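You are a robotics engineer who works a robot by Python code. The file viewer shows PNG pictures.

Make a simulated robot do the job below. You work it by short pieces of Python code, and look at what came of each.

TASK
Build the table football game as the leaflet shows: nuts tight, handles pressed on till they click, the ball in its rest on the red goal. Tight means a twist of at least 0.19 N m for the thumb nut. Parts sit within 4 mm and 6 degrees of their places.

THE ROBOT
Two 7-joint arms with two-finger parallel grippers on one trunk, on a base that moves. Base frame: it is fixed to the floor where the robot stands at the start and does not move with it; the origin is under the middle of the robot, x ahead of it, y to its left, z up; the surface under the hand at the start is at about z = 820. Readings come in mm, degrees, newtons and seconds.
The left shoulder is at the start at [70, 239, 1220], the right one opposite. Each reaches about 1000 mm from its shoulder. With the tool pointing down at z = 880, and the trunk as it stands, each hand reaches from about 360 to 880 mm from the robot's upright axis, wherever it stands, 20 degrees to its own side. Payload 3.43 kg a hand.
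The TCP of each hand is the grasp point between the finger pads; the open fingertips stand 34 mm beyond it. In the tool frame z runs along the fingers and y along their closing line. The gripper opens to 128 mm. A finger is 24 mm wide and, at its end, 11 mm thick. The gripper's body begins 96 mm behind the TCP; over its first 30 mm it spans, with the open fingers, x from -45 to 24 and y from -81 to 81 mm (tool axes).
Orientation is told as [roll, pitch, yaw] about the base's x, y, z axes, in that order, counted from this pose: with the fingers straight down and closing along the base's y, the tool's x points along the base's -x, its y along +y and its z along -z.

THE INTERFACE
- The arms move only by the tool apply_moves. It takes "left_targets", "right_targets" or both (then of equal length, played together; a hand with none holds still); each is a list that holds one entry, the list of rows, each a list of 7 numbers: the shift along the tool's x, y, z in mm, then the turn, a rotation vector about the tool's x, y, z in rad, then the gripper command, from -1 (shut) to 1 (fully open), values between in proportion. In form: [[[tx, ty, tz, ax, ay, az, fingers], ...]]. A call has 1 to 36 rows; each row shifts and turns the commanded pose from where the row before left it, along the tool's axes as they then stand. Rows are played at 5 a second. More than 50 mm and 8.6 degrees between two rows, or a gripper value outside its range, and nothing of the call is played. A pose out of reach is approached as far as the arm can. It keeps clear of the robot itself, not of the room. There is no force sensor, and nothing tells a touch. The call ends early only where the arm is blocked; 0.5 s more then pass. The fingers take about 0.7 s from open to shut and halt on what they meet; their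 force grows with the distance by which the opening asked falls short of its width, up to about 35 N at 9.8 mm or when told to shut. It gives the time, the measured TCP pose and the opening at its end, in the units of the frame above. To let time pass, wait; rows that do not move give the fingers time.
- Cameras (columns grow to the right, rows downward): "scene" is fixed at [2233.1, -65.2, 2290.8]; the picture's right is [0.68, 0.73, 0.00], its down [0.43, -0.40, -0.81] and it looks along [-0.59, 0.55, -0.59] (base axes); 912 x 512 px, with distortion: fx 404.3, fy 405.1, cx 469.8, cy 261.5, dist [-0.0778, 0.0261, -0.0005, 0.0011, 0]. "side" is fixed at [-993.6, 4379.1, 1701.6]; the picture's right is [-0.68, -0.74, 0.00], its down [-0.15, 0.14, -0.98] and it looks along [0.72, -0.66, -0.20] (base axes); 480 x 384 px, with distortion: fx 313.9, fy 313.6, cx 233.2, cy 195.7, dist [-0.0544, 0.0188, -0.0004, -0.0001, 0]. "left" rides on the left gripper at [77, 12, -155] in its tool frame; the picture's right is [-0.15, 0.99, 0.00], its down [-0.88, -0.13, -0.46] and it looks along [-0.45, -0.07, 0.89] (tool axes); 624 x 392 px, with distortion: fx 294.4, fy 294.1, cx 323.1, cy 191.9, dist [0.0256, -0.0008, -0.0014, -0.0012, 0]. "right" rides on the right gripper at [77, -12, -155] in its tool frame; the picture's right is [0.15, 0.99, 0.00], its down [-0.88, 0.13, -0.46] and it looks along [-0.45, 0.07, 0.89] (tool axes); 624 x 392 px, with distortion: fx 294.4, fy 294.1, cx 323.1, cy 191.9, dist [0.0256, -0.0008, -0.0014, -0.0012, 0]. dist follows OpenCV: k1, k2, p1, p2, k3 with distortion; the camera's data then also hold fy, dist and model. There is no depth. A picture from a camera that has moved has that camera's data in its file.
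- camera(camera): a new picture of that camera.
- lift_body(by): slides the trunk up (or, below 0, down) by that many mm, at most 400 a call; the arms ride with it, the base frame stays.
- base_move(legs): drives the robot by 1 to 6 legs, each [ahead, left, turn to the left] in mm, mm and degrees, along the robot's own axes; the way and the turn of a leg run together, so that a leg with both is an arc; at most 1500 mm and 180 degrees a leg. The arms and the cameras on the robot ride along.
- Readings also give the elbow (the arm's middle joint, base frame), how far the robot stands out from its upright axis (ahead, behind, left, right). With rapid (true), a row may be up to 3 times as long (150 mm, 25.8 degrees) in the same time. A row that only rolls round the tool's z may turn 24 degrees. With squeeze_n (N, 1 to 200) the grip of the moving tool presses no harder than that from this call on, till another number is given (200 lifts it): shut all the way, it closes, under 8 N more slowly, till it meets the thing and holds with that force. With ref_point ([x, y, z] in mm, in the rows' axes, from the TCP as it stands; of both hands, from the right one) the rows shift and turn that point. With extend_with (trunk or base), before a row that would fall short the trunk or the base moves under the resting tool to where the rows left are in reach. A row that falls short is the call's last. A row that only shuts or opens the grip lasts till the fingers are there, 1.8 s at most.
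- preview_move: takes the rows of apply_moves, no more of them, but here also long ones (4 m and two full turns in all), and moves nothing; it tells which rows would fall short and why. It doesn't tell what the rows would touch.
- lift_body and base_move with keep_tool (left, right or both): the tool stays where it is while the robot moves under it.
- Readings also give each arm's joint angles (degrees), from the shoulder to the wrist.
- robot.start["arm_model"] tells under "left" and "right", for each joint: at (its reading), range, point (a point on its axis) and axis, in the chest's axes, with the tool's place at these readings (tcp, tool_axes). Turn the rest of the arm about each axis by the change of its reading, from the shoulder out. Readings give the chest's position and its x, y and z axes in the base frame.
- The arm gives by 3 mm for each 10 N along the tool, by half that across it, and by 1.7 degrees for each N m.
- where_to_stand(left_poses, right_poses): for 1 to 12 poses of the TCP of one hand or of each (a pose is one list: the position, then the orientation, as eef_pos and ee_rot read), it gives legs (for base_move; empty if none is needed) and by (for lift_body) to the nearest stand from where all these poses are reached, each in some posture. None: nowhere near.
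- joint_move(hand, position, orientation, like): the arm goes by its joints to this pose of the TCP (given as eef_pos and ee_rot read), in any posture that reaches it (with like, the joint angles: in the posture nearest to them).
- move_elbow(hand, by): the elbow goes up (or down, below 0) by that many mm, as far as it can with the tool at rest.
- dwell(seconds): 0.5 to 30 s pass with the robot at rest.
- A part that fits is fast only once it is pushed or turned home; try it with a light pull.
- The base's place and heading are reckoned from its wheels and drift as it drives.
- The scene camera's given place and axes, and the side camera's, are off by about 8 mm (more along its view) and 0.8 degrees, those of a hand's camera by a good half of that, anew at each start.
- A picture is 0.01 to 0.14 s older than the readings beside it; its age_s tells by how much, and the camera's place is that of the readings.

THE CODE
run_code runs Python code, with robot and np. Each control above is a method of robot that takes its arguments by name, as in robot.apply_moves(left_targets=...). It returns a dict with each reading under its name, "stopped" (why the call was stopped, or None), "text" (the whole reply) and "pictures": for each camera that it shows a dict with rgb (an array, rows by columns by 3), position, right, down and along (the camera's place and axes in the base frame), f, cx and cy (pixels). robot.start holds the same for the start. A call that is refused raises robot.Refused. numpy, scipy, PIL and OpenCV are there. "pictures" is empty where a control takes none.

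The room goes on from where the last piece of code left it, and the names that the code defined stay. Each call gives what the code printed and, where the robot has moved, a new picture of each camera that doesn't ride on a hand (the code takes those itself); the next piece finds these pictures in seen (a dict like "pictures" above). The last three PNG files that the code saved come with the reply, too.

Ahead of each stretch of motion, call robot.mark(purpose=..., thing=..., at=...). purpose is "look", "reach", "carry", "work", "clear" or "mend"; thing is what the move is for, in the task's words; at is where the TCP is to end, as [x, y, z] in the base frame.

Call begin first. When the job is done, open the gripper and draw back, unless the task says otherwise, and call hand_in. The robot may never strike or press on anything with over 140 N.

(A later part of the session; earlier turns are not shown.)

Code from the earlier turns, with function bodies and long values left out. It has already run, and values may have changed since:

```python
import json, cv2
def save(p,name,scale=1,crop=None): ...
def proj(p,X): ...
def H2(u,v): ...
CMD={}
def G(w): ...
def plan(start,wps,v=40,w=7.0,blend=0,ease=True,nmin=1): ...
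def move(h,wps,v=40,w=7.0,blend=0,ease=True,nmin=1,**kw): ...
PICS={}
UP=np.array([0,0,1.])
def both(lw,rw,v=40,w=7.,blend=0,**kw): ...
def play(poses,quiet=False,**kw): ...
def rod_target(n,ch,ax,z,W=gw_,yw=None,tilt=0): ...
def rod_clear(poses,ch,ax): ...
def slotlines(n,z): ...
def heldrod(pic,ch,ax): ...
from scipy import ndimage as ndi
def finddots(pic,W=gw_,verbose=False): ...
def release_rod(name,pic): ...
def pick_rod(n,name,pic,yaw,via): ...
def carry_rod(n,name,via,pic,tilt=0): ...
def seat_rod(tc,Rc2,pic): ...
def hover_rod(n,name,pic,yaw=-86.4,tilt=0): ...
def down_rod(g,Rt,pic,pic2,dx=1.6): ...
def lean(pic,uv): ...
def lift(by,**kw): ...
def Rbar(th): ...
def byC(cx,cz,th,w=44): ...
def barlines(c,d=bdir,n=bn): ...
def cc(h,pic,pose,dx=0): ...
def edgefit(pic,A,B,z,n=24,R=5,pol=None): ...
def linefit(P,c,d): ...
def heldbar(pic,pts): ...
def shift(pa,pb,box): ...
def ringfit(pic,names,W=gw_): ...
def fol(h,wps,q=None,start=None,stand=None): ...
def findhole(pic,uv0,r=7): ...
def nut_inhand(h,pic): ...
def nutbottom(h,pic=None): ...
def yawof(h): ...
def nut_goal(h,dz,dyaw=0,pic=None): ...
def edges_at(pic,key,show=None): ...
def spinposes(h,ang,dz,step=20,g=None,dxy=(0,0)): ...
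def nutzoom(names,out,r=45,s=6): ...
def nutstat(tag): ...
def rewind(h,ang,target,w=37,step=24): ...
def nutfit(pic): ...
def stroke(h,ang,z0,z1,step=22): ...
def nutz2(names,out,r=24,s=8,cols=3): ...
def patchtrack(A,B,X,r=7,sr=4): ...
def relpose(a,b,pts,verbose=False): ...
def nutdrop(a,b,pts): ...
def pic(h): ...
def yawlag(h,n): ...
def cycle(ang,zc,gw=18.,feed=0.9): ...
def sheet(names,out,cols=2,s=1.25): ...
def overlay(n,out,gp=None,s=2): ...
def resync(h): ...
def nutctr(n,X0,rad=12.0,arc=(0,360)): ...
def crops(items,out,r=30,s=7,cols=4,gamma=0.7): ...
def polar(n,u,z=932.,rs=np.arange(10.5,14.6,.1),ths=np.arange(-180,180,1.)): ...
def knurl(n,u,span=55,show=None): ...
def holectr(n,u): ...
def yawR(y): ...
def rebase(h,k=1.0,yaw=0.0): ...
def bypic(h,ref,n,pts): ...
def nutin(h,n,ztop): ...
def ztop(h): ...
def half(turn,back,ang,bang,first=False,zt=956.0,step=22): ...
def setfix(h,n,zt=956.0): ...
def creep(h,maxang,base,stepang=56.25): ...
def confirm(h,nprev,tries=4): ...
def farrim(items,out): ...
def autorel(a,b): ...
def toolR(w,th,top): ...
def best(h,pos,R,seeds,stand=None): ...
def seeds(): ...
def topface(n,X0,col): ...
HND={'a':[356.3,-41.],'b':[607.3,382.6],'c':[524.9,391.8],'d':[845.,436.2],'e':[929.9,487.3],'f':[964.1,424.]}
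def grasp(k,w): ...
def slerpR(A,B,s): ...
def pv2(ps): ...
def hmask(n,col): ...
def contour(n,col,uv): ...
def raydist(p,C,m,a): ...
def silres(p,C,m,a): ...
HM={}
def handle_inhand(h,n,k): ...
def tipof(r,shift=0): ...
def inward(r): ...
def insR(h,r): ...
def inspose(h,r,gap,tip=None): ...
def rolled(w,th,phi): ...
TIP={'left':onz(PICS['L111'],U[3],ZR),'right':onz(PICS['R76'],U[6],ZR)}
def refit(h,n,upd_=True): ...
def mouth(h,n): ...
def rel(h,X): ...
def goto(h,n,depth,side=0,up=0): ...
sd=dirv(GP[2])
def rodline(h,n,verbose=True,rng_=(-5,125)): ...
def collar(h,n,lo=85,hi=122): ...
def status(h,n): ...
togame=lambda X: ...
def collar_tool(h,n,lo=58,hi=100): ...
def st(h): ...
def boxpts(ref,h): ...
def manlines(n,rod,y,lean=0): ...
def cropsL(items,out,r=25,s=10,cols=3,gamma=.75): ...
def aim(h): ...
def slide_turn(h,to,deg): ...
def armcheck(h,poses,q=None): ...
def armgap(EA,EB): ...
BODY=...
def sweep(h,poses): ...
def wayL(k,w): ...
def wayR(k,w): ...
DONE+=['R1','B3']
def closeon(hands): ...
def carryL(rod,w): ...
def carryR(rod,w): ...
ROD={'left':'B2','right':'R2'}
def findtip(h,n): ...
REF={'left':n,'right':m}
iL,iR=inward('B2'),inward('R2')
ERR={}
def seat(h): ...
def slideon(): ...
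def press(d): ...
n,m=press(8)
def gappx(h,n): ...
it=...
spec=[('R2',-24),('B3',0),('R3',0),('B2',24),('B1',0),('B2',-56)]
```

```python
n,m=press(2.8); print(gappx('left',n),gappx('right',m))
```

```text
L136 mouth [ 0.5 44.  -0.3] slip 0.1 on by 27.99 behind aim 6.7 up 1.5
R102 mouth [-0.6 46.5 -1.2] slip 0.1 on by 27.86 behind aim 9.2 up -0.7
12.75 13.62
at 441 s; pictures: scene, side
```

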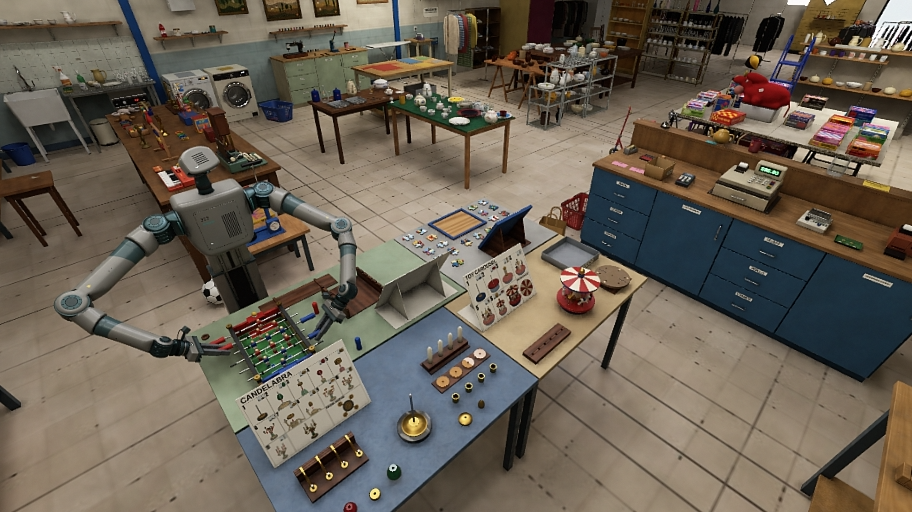

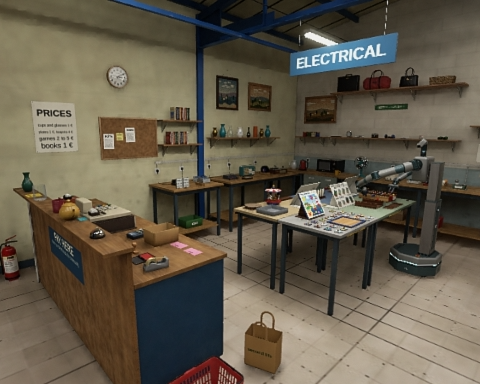

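```python
robot.mark(purpose='work',thing='handles (one blue, one red)',at=slide_turn('left',27,-7)[0].tolist())
n0,m0=n,m
both([slide_turn('left',26.9,-7)],[slide_turn('right',30.0,5)],v=3.5)
n=st('left'); m=st('right')
def lockcheck(h,a,b):
    """how far the collar and the first man moved in the hand's picture (px)"""
    A,B=PICS[a]['rgb'].astype(np.float32),PICS[b]['rgb'].astype(np.float32); u=(304,27) if h=='left' else (342,43)
    T=A[u[1]-6:u[1]+6,u[0]-7:u[0]+8]; R_=cv2.matchTemplate(cv2.resize(B[u[1]-14:u[1]+14,u[0]-12:u[0]+13],None,fx=8,fy=8,interpolation=cv2.INTER_CUBIC),cv2.resize(T,None,fx=8,fy=8,interpolation=cv2.INTER_CUBIC),cv2.TM_CCOEFF_NORMED)
    j=np.unravel_index(R_.argmax(),R_.shape); print(h,'collar moved px',round(j[1]/8-5,2),round(j[0]/8-8,2),'q',round(float(R_.max()),2))
lockcheck('left',n0,n); lockcheck('right',m0,m); lockcheck('left','L127','L128'); lockcheck('right','R93','R94'); lockcheck('right','R92','R93'); lockcheck('right','R100','R101')
save(PICS[m],'a.png',2); save(PICS[n],'b.png',2)
crops([(n0,(306,30)),(n,(306,30)),(m0,(343,30)),(m,(343,30))],'c.png',r=30,s=7)
```

```text
left pos [821.6 321.8 901.3] rot [-10.7  49.4  81.2] w 23.0 | meas-cmd [ 0.  -0.3  2.1] [0.2 0.1 0.1] J [ 68.  40. -98.  72. 138. -43.  84.]
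right pos [631.1 -98.8 901.1] rot [ -7.6  49.8 -96.9] w 23.0 | meas-cmd [ 0.5 -1.6  0.5] [-0.1 -0.1  0.1] J [  66.   63. -106.  100.  137.  -40.   89.]
t 443.7 stopped None chest [150.5, 160.6, 1345.7]
L137 mouth [-0.2 28.2  0.6] slip -0.0 on by 27.64 behind aim -1.3 up 2.5
R103 mouth [-0.4 28.3 -0.1] slip 0.1 on by 28.04 behind aim 1.7 up 0.3
left collar moved px -0.62 0.0 q 0.97
right collar moved px -0.25 0.38 q 1.0
left collar moved px 0.0 0.12 q 0.91
right collar moved px 0.38 0.0 q 1.0
right collar moved px 0.38 1.38 q 1.0
right collar moved px 0.75 1.0 q 1.0
at 444 s; pictures: scene, side, a.png, b.png, c.png
```

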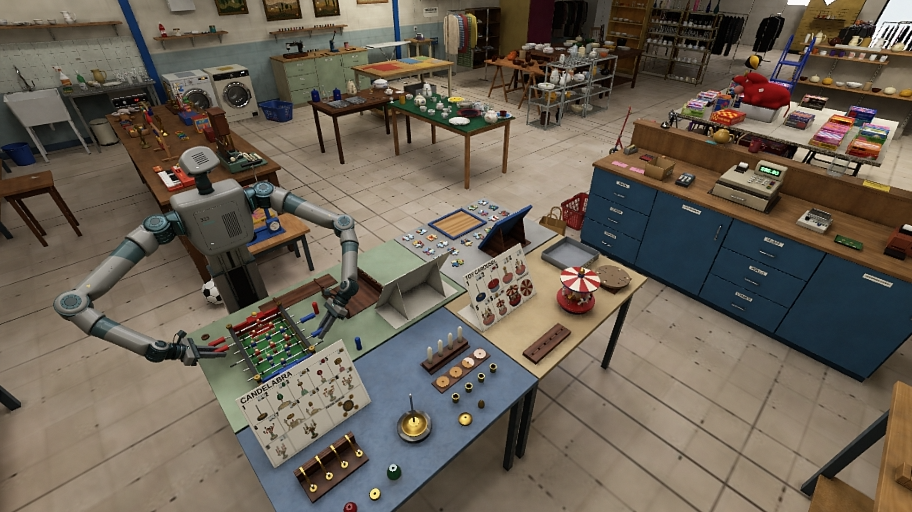

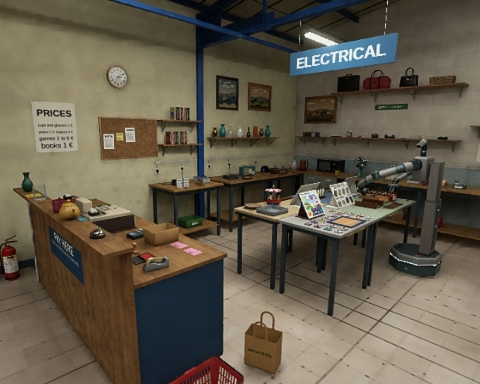

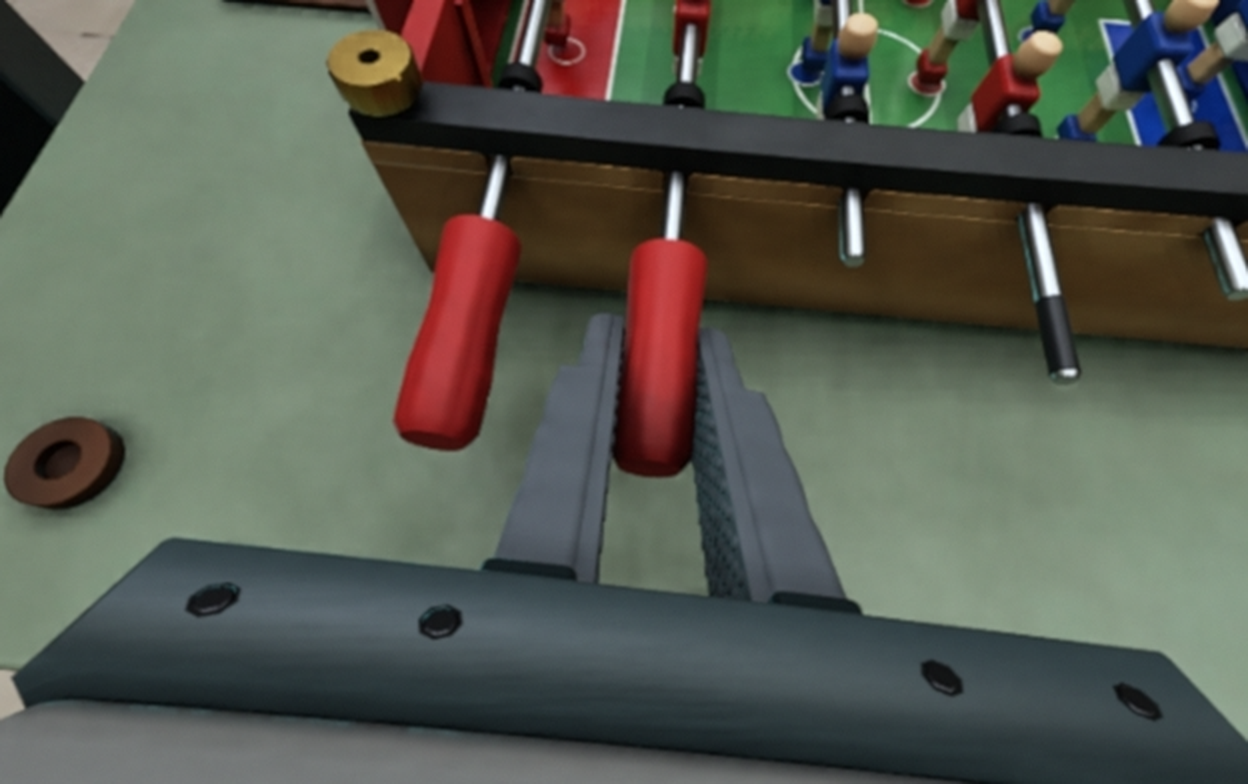

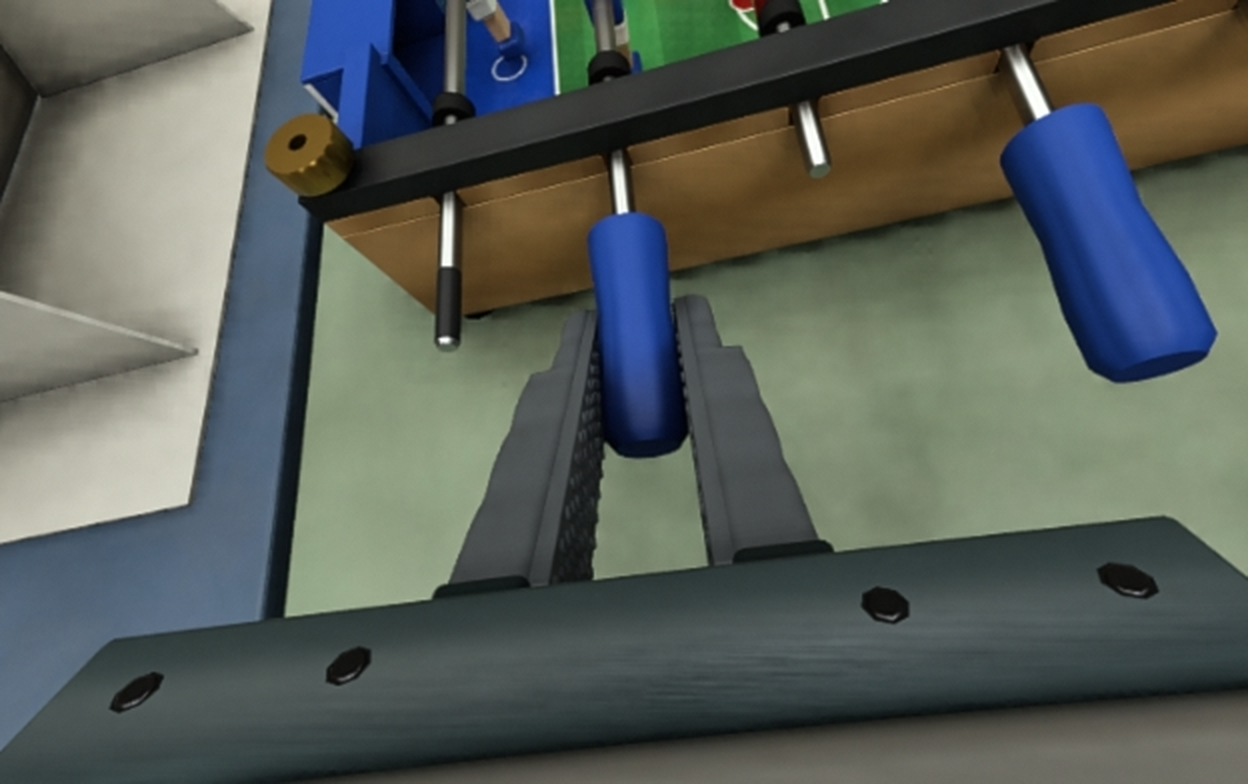

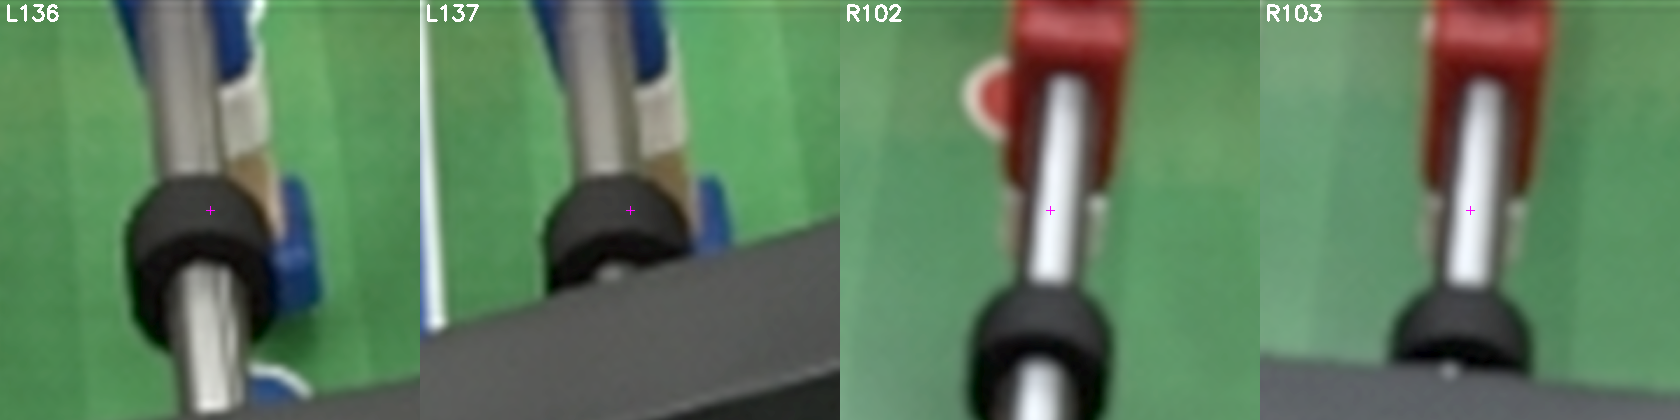

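```python
move('right',[(CMD['right'][0]+iR*1.7,None,None)],v=1.5); DONE+=['R2','B2']
robot.mark(purpose='clear',thing='handles (one blue, one red)',at=(CMD['left'][0]-CMD['left'][1][:,2]*55).tolist())
play({h:[[CMD[h][0],CMD[h][1],G(42)]] for h in('left','right')},quiet=True)
n=pic('left'); m=pic('right'); sheet([n,m],'c.png')
for h in('left','right'): rebase(h,0.6)
def wayL(k,w):
    p0,R0,_=CMD['left']; g,Rg=grasp(k,w)
    return [(p0-R0[:,2]*55,None,G(44),20),(p0*.7+g*.3+[-25,35,85],rolled(125,44,-115),None),(g-Rg[:,2]*115+[-10,-10,5],rolled(w-8,41,-35),None),(g-75*Rg[:,2],Rg,None),(g,Rg,None,18)]
def wayR(k,w):
    p0,R0,_=CMD['right']; g,Rg=grasp(k,w)
    return [(p0-R0[:,2]*55,None,G(44),20),([635,-70,1020],rolled(-100,42,130),None),([630,110,1030],rolled(-118,37,70),None),(g-Rg[:,2]*150+[25,-5,20],rolled(w+5,38,15),None),(g-80*Rg[:,2],Rg,None),(g,Rg,None,18)]
lw=wayL('f',165); rw=wayR('b',-143)
pr_=plan(CMD['right'],rw,36,12,25); pl_=plan(CMD['left'],lw,30,12,20,nmin=len(pr_)-4)
_,EA=armcheck('left',pl_); _,EB=armcheck('right',pr_); armgap(EA,EB); sweep('left',pl_); sweep('right',pr_); ok=pv2({'left':pl_,'right':pr_})
```

```text
right pos [630.7 -96.4 900.3] rot [ -7.6  49.9 -97. ] w 23.0 | meas-cmd [ 0.1 -0.9 -0.3] [ 0.  -0.1 -0. ] J [  66.   63. -106.  100.  137.  -39.   89.]
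t 444.2 stopped None chest [150.4, 160.5, 1345.7]
left forearm axis to game min 245 (array([ 817.,  463., 1049.]), array([964., 424., 868.])) ik err 0.3 end J [  83.   29. -132.   68.   44.  -15.   75.] elbow [ 598.  582. 1278.]
right forearm axis to game min 120 (array([ 486.,  291., 1049.]), array([607., 383., 868.])) ik err 0.2 end J [  73.  -10. -124.  100.   22.  -66.  103.] elbow [ 611.   20. 1209.]
arms apart [479, 479, 479, 479, 479, 479, 479, 479, 479, 479, 454, 427, 404, 386, 375, 369, 358, 347, 321, 306, 308, 310, 315, 309, 297, 286, 282]
left max y near leaflet 564.0 | lowest over game None | lowest over rack 926.0 | max x 1003.0
right max y near leaflet None | lowest over game 926.0 | lowest over rack None | max x 725.0
27 every row is in reach
at 445 s; pictures: scene, side, c.png
```

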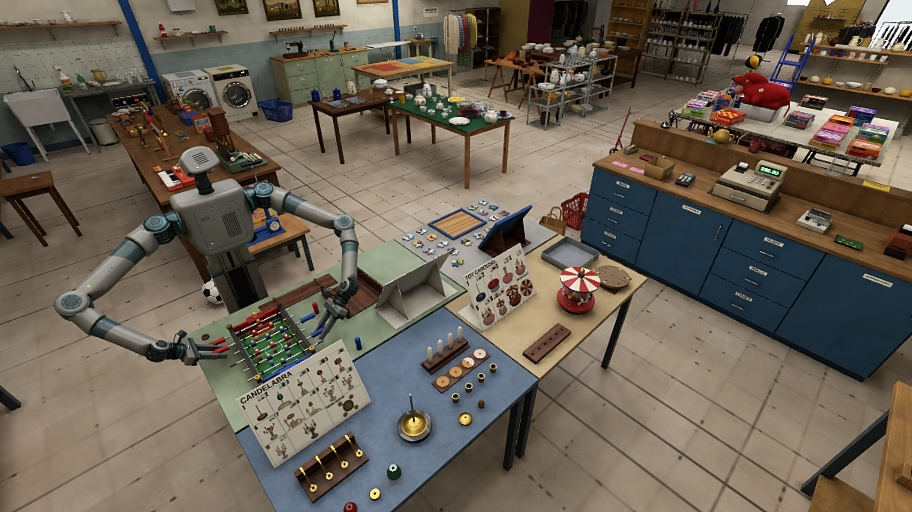

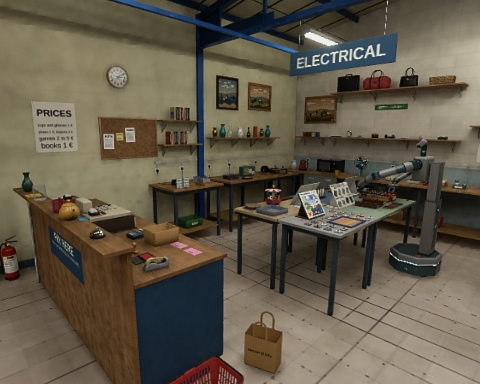

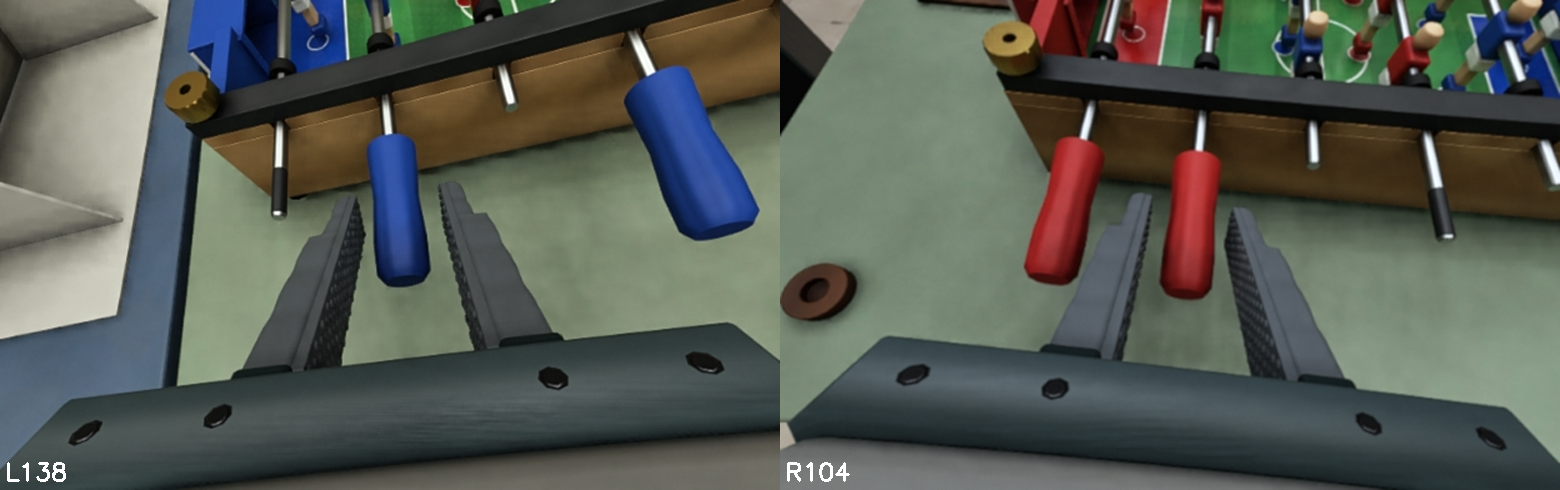

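```python
lw=wayL('f',148); rw=wayR('b',-152)
pr_=plan(CMD['right'],rw,36,12,25); pl_=plan(CMD['left'],lw,30,12,20,nmin=len(pr_)-4)
_,EA=armcheck('left',pl_); _,EB=armcheck('right',pr_); armgap(EA,EB); sweep('left',pl_); sweep('right',pr_); ok=pv2({'left':pl_,'right':pr_})
P=np.vstack([p+BODY@Rm.T for p,Rm,_ in pr_]); dn=np.linalg.norm(P-[538.5,234.5,925],axis=1).min(); print('to nut',dn)
PL=np.vstack([p+BODY@Rm.T for p,Rm,_ in pl_]); okl=PL[PL[:,0]>760][:,1].max()<600
if ok and dn>38 and okl:
    robot.mark(purpose='reach',thing='handles (one blue, one red)',at=[*HND['b'],868.])
    play({'left':pl_,'right':pr_},rapid=True)
    n=pic('left'); m=pic('right'); sheet([n,m],'a.png')
    handle_inhand('left',n,'f'); handle_inhand('right',m,'b')
```

```text
left forearm axis to game min 282 (array([ 835.,  504., 1049.]), array([964., 424., 868.])) ik err 0.3 end J [  72.   34. -107.   61.   96.  -19.   -9.] elbow [ 566.  614. 1222.]
right forearm axis to game min 129 (array([ 473.,  311., 1049.]), array([607., 383., 868.])) ik err 0.2 end J [  73.  -13. -124.   98.   25.  -73.  110.] elbow [ 604.   43. 1208.]
arms apart [479, 479, 479, 479, 479, 479, 479, 479, 479, 479, 479, 461, 447, 438, 429, 417, 379, 338, 298, 278, 282, 284, 290, 298, 305, 312, 314]
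left max y near leaflet 594.0 | lowest over game None | lowest over rack 926.0 | max x 1008.0
right max y near leaflet None | lowest over game 968.0 | lowest over rack 974.0 | max x 725.0
27 every row is in reach
to nut 37.56609560266335
at 445 s; pictures: scene, side
```

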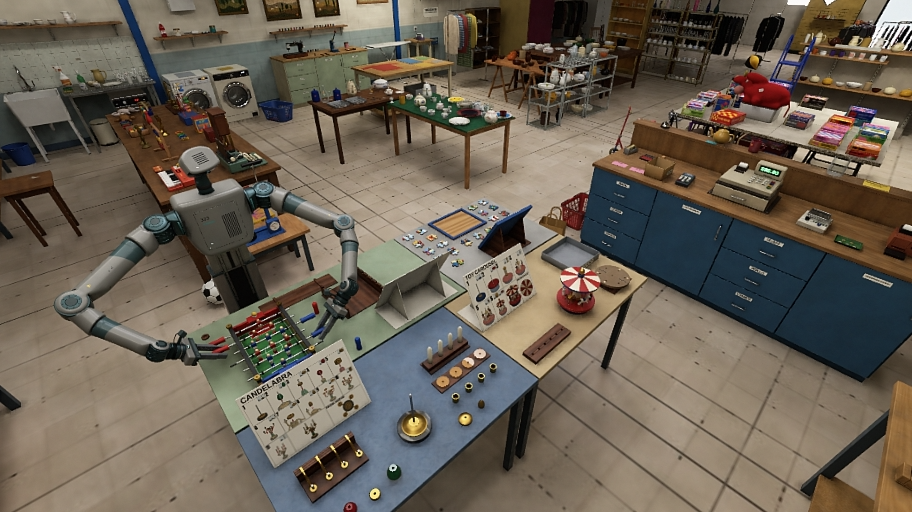

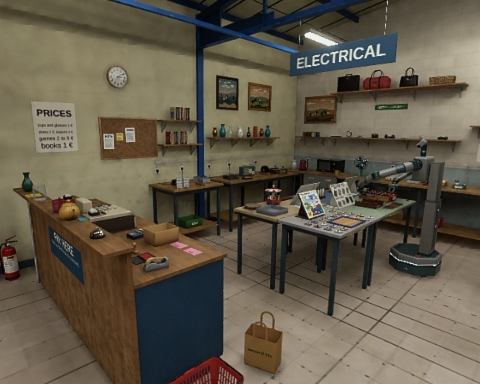

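```python
robot.mark(purpose='reach',thing='handles (one blue, one red)',at=[*HND['b'],868.])
play({'left':pl_,'right':pr_},rapid=True)
n=pic('left'); m=pic('right'); sheet([n,m],'a.png')
handle_inhand('left',n,'f'); handle_inhand('right',m,'b')
```

```text
left pos [963.4 425.4 870.3] rot [  0.2 -39.9 -32.1] w 43.4 | meas-cmd [-0.7  1.4  2.3] [0.2 0.  0. ] J [  73.   35. -109.   63.   92.  -18.   -4.]
right pos [608.3 382.2 867.7] rot [  0.  -40.1  27.9] w 43.7 | meas-cmd [ 1.  -0.4 -0.3] [ 0.  -0.1 -0.1] J [  69.  -10. -120.   99.   22.  -76.  105.]
t 451.5 stopped None chest [151.4, 164.1, 1346.8]
L139 mouth [966.02, 422.95, 819.7] shift [1.92, -1.05, 0.06] rms 0.23 top [968.4 420.8 889.7]
  in tool [30.85, -1.02, 39.88] [0.642, -0.003, 0.766]
R105 mouth [608.1, 383.96, 819.7] shift [0.8, 1.36, 0.05] rms 0.32 top [610.1 384.9 889.7]
  in tool [30.61, 1.35, 37.33] [0.645, -0.001, 0.765]
at 451 s; pictures: scene, side, a.png
```

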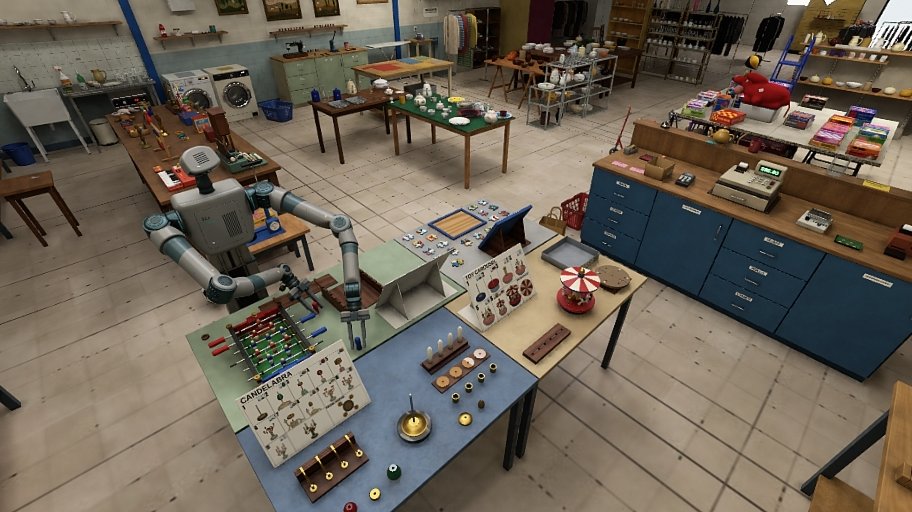

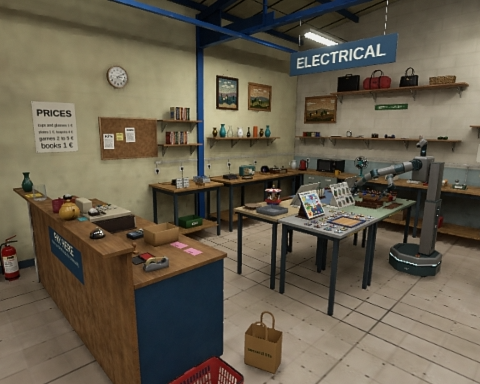

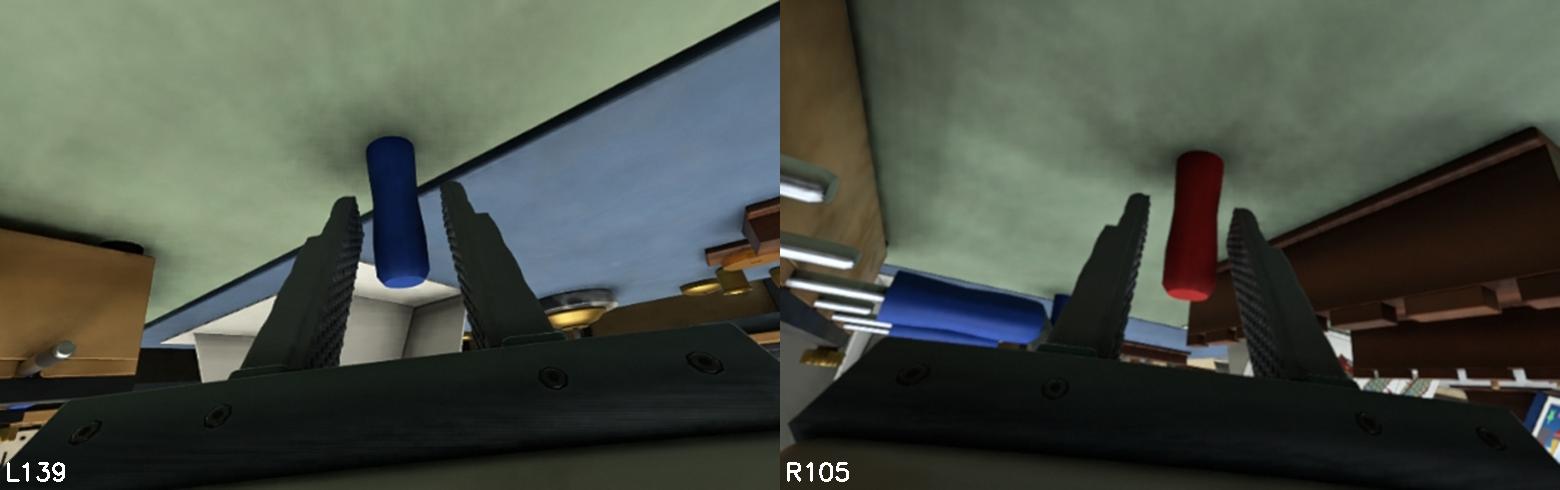

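```python
closeon(('left','right'))
n=pic('left'); m=pic('right'); handle_inhand('left',n,'f'); handle_inhand('right',m,'b')
crops([('L131',(320,170)),(n,(320,170)),('R97',(330,180)),(m,(330,180))],'a.png',r=75,s=3,cols=4,gamma=0.6)
ROD={'left':'B1','right':'R3'}
def carryL(rod,w):
    t,R=inspose('left',rod,22); p=CMD['left'][0]
    return [(p+[-6,0,36],None,None,20),(p*.55+t*.45+[-15,0,62],rolled(w-15,43,-60),None),(p*.15+t*.85+[-8,12,45],rolled(w*.35+58,47,-125),None),(t+[0,10,12],R,None),(t,R,None,12)]
def carryR(rod,w):
    t,R=inspose('right',rod,22); p=CMD['right'][0]
    return [(p+[-3,-2,45],None,None,20),([595,300,1015],rolled(w+8,38,15),None),([650,110,1035],rolled(w*.5-45,37,70),None),([t[0]-20,-75,1010],rolled(-100,43,135),None),(t+[0,-14,24],R,None),(t,R,None,12)]
lw=carryL('B1',148); rw=carryR('R3',-152)
pr_=plan(CMD['right'],rw,36,12,25); pl_=plan(CMD['left'],lw,30,12,15,nmin=len(pr_)-4)
_,EA=armcheck('left',pl_); _,EB=armcheck('right',pr_); armgap(EA,EB); sweep('left',pl_); sweep('right',pr_); ok=pv2({'left':pl_,'right':pr_})
for h,ps in(('left',pl_),('right',pr_)): print(h,[ (p+R@HM[h][0]).round(0).astype(int).tolist() for p,R,_ in ps[::2]])
```

```text
left pos [963.4 424.5 868.8] rot [ -0.2 -40.1 -31.9] w 23.1 | meas-cmd [-0.2  1.4  0.8] [-0.2 -0.  -0. ] J [  73.   35. -108.   63.   93.  -19.   -5.]
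right pos [608.  384.2 868.3] rot [  0.  -40.   27.9] w 23.3 | meas-cmd [1.3 0.4 0.3] [-0.   0.  -0.1] J [  69.  -10. -120.   99.   22.  -76.  105.]
t 452.5 stopped None chest [151.5, 164.2, 1346.8]
L140 mouth [965.8, 422.49, 819.7] shift [1.7, -1.51, 0.24] rms 0.19 top [966.9 421.6 889.7]
  in tool [31.33, -0.17, 38.61] [0.643, 0.003, 0.766]
R106 mouth [607.97, 384.77, 819.7] shift [0.67, 2.17, 0.34] rms 0.27 top [610.  385.8 889.7]
  in tool [30.64, 0.52, 37.14] [0.643, -0.001, 0.766]
left forearm axis to game min 283 (array([ 834.,  503., 1053.]), array([963., 423., 872.])) ik err 0.1 end J [ 69.  27. -99.  37. 149. -67.  74.] elbow [ 584.  571. 1200.]
right forearm axis to game min 134 (array([ 482.,  295., 1062.]), array([606., 384., 874.])) ik err 0.2 end J [ 64.  54. -95.  72. 142. -56.  79.] elbow [ 467. -403. 1221.]
arms apart [314, 308, 305, 305, 312, 322, 325, 328, 338, 357, 381, 410, 439, 468, 479, 479, 479, 479, 479, 479, 479, 479, 479, 479, 479]
left max y near leaflet 564.0 | lowest over game None | lowest over rack 948.0 | max x 1007.0
right max y near leaflet -35.0 | lowest over game 971.0 | lowest over rack 980.0 | max x 834.0
25 every row is in reach
left [[963, 423, 822], [958, 422, 850], [938, 405, 869], [917, 384, 890], [900, 367, 907], [889, 356, 915], [882, 346, 923], [880, 339, 923], [882, 334, 917], [885, 327, 908], [885, 320, 900]]
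right [[606, 384, 826], [604, 380, 864], [597, 344, 917], [592, 300, 966], [605, 242, 978], [620, 182, 990], [639, 123, 999], [667, 66, 998], [698, 9, 998], [726, -46, 984], [746, -93, 942], [755, -107, 912], [755, -100, 900]]
at 453 s; pictures: scene, side, a.png
```

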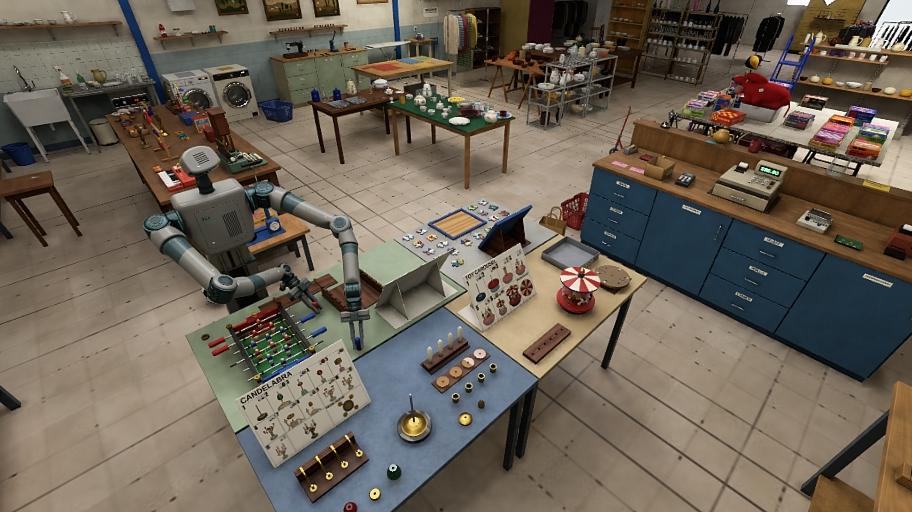

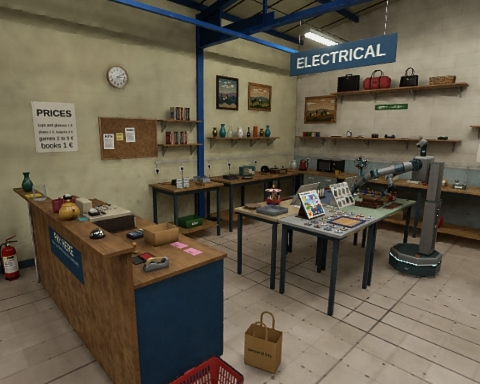

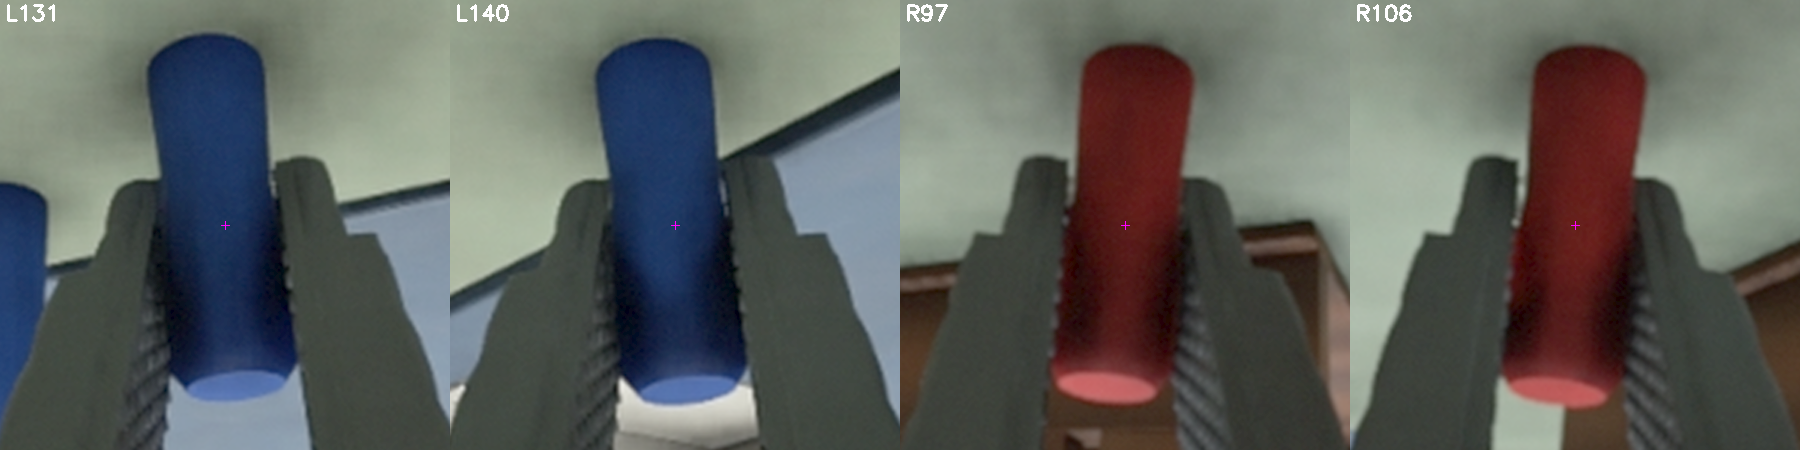

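```python
robot.mark(purpose='carry',thing='handles (one blue, one red)',at=pr_[-1][0].tolist())
play({'left':pl_,'right':pr_},rapid=True)
n=pic('left'); m=pic('right'); sheet([n,m],'a.png')
for h,nn in(('left',n),('right',m)):
    findtip(h,nn); print('  slip',refit(h,nn).round(2),'mouth',rel(h,mouth(h,nn)).round(1))
crops([(n,proj(PICS[n],TIP['left'])),(m,proj(PICS[m],TIP['right']))],'c.png',r=40,s=7,gamma=.8)
```

```text
left pos [886.3 370.6 901.4] rot [-0.2 49.9 89.1] w 23.1 | meas-cmd [0.8 0.4 0.8] [ 0.1 -0.1 -0.1] J [ 66.  29. -90.  39. 140. -68.  77.]
right pos [ 754.4 -147.3  899.2] rot [  0.1  49.8 -90.8] w 23.3 | meas-cmd [ 0.8  0.5 -1. ] [-0.2 -0.1  0. ] J [ 62.  54. -91.  73. 139. -56.  80.]
t 458.6 stopped None chest [152.1, 159.2, 1349.6]
L141 tip [883.4 298.1 899.8] game [153.7 188.6 899.8] width 7.6
  slip [ 0.1 -0.2  0.3] mouth [  1.8 -22.3   0.7]
R107 tip [753.4 -82.4 899.8] game [  29.3 -193.8  899.8] width 7.6
  slip [-0.3  0.8  0.5] mouth [  1.9 -15.6  -1.6]
at 459 s; pictures: scene, side, a.png, c.png
```

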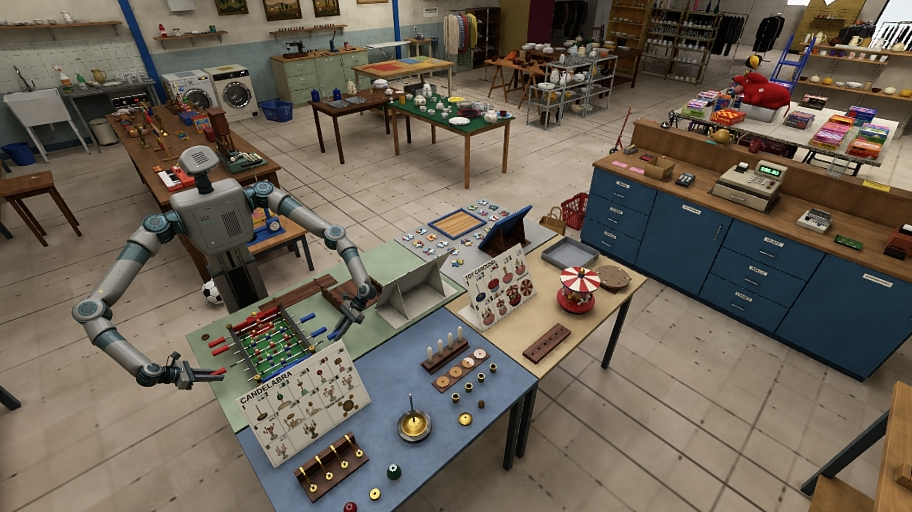

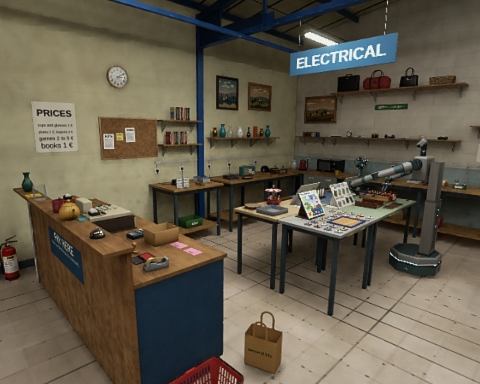

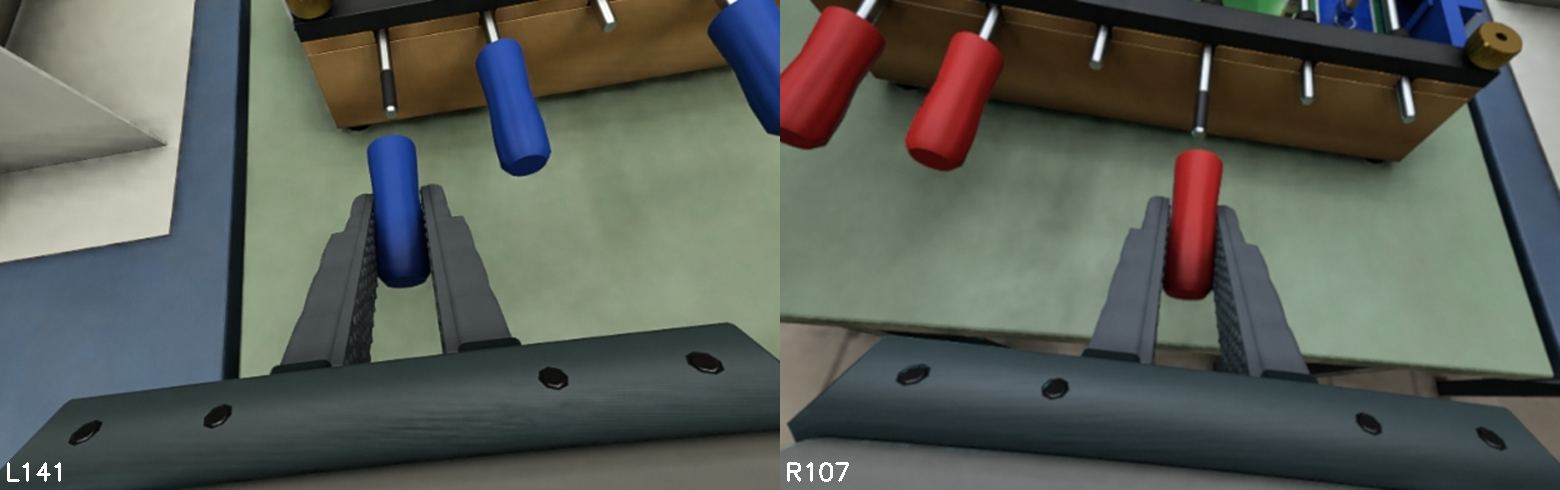

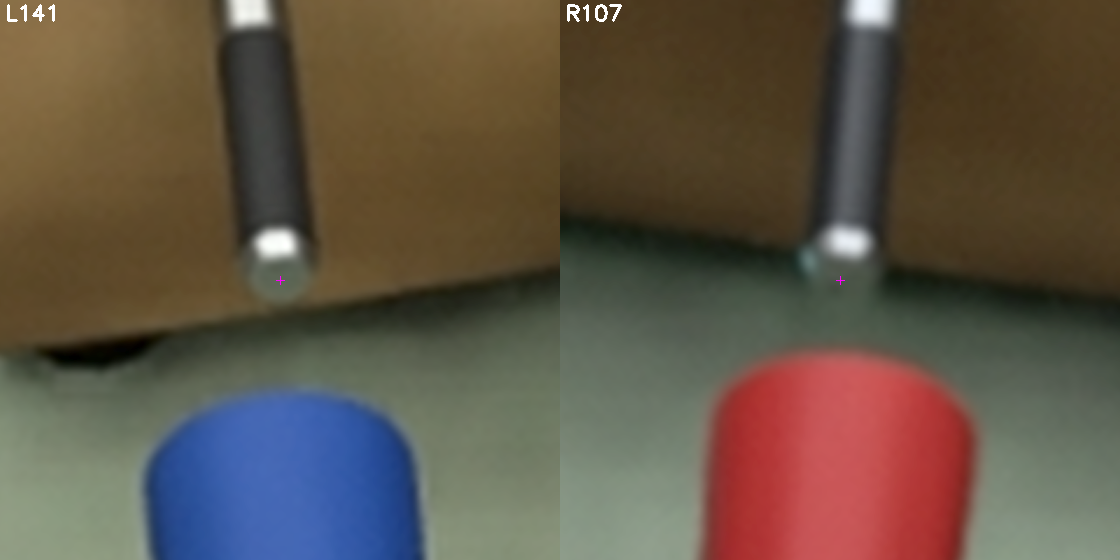

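```python
TIP['right']=TIP['right']+sd*0.25
REF={'left':n,'right':m}; iL,iR=inward('B1'),inward('R3')
both([(goto('left',n,-3,0,0.1),None,None)],[(goto('right',m,-3,0,0.3),None,None)],v=8)
n=pic('left'); m=pic('right'); ERR={}
for h,nn in(('left',n),('right',m)):
    t,Rt=bypic(h,REF[h],nn,boxpts(REF[h],h)); a_,b_=rel(h,mouth(h,nn)),rel(h,t+Rt@HM[h][0]); ERR[h]=(a_+2*b_)/3; print(nn,a_.round(1),'vs box',b_.round(1))
crops([(n,proj(PICS[n],TIP['left'])),(m,proj(PICS[m],TIP['right']))],'a.png',r=50,s=6,gamma=.8)
```

```text
left pos [882.9 351.2 901.4] rot [-0.1 49.8 89.1] w 23.1 | meas-cmd [-0.5  0.3  1.4] [ 0.2 -0.1 -0.1] J [ 66.  29. -90.  42. 139. -65.  80.]
right pos [ 753.  -133.6  900.9] rot [  0.1  49.8 -90.8] w 23.3 | meas-cmd [ 0.9  1.5 -1.2] [-0.2 -0.1  0. ] J [ 62.  54. -92.  75. 138. -54.  82.]
t 459.9 stopped None chest [152.1, 159.2, 1349.6]
L142 [-1.4 -2.5  0.4] vs box [-0.7 -3.3  0.4]
R108 [ 0.2 -2.6  0.6] vs box [ 0.5 -3.1  0.4]
at 460 s; pictures: scene, side, a.png
```

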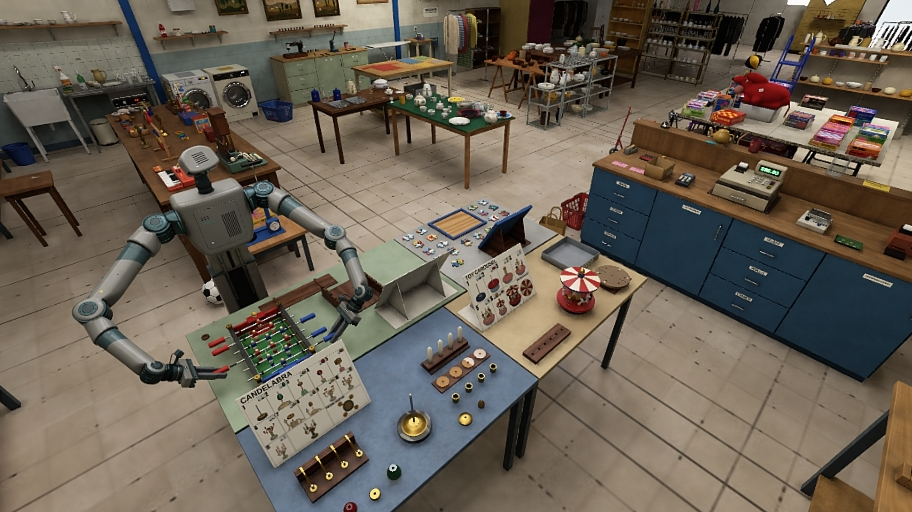

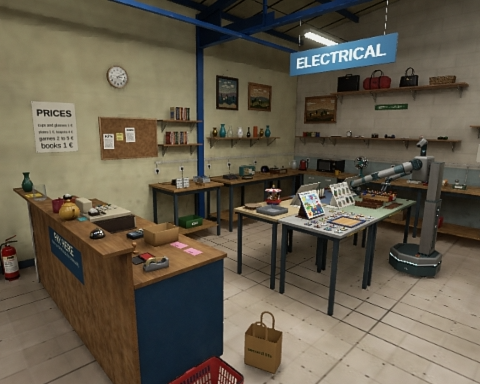

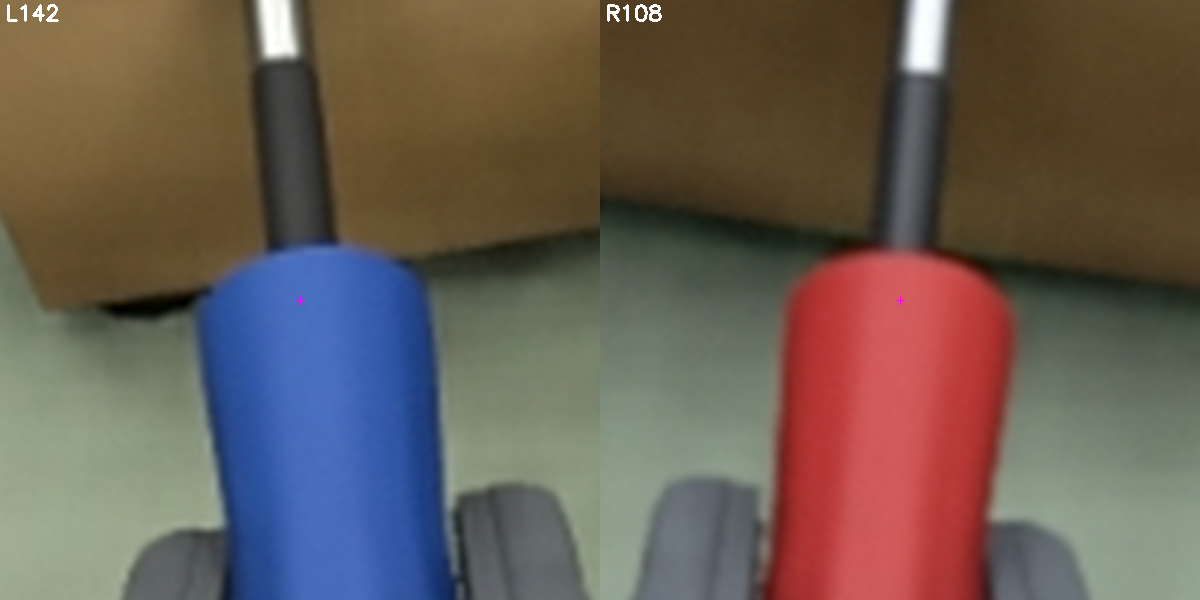

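```python
import inspect
print(ROD,TIP,REF,ERR,HM,iL,iR,sd)
print(seat('left'),seat('right'))
print(st('left'),st('right'))
```

```text
{'left': 'B1', 'right': 'R3'} {'left': array([883.4, 298.1, 899.8]), 'right': array([753.7, -82.4, 899.8])} {'left': 'L141', 'right': 'R107'} {'left': array([-0.9, -3. ,  0.4]), 'right': array([ 0.4, -2.9,  0.5])} {'left': (array([31.2, -0.1, 38.5]), array([0.6, 0. , 0.8]), array([ 0.8,  0.1, -0.6])), 'right': (array([31.2,  0.2, 37.8]), array([ 0.6, -0. ,  0.8]), array([ 0.8, -0.1, -0.6]))} [-0. -1.  0.] [0. 1. 0.] [ 1. -0.  0.]
44.900000000000034 49.30000000000001
L143 mouth [-1.4 -2.5  0.4] slip 0.2 on by -4.37 behind aim -0.7 up 1.1
R109 mouth [ 0.2 -2.6  0.6] slip 0.3 on by 31.34 behind aim -1.1 up -1.1
L143 R109
at 460 s; pictures: none, as the robot has not moved
```

```python
save(PICS['L143'],'a.png',2); save(PICS['R109'],'b.png',2)
```

```text
at 460 s; pictures: a.png, b.png
```

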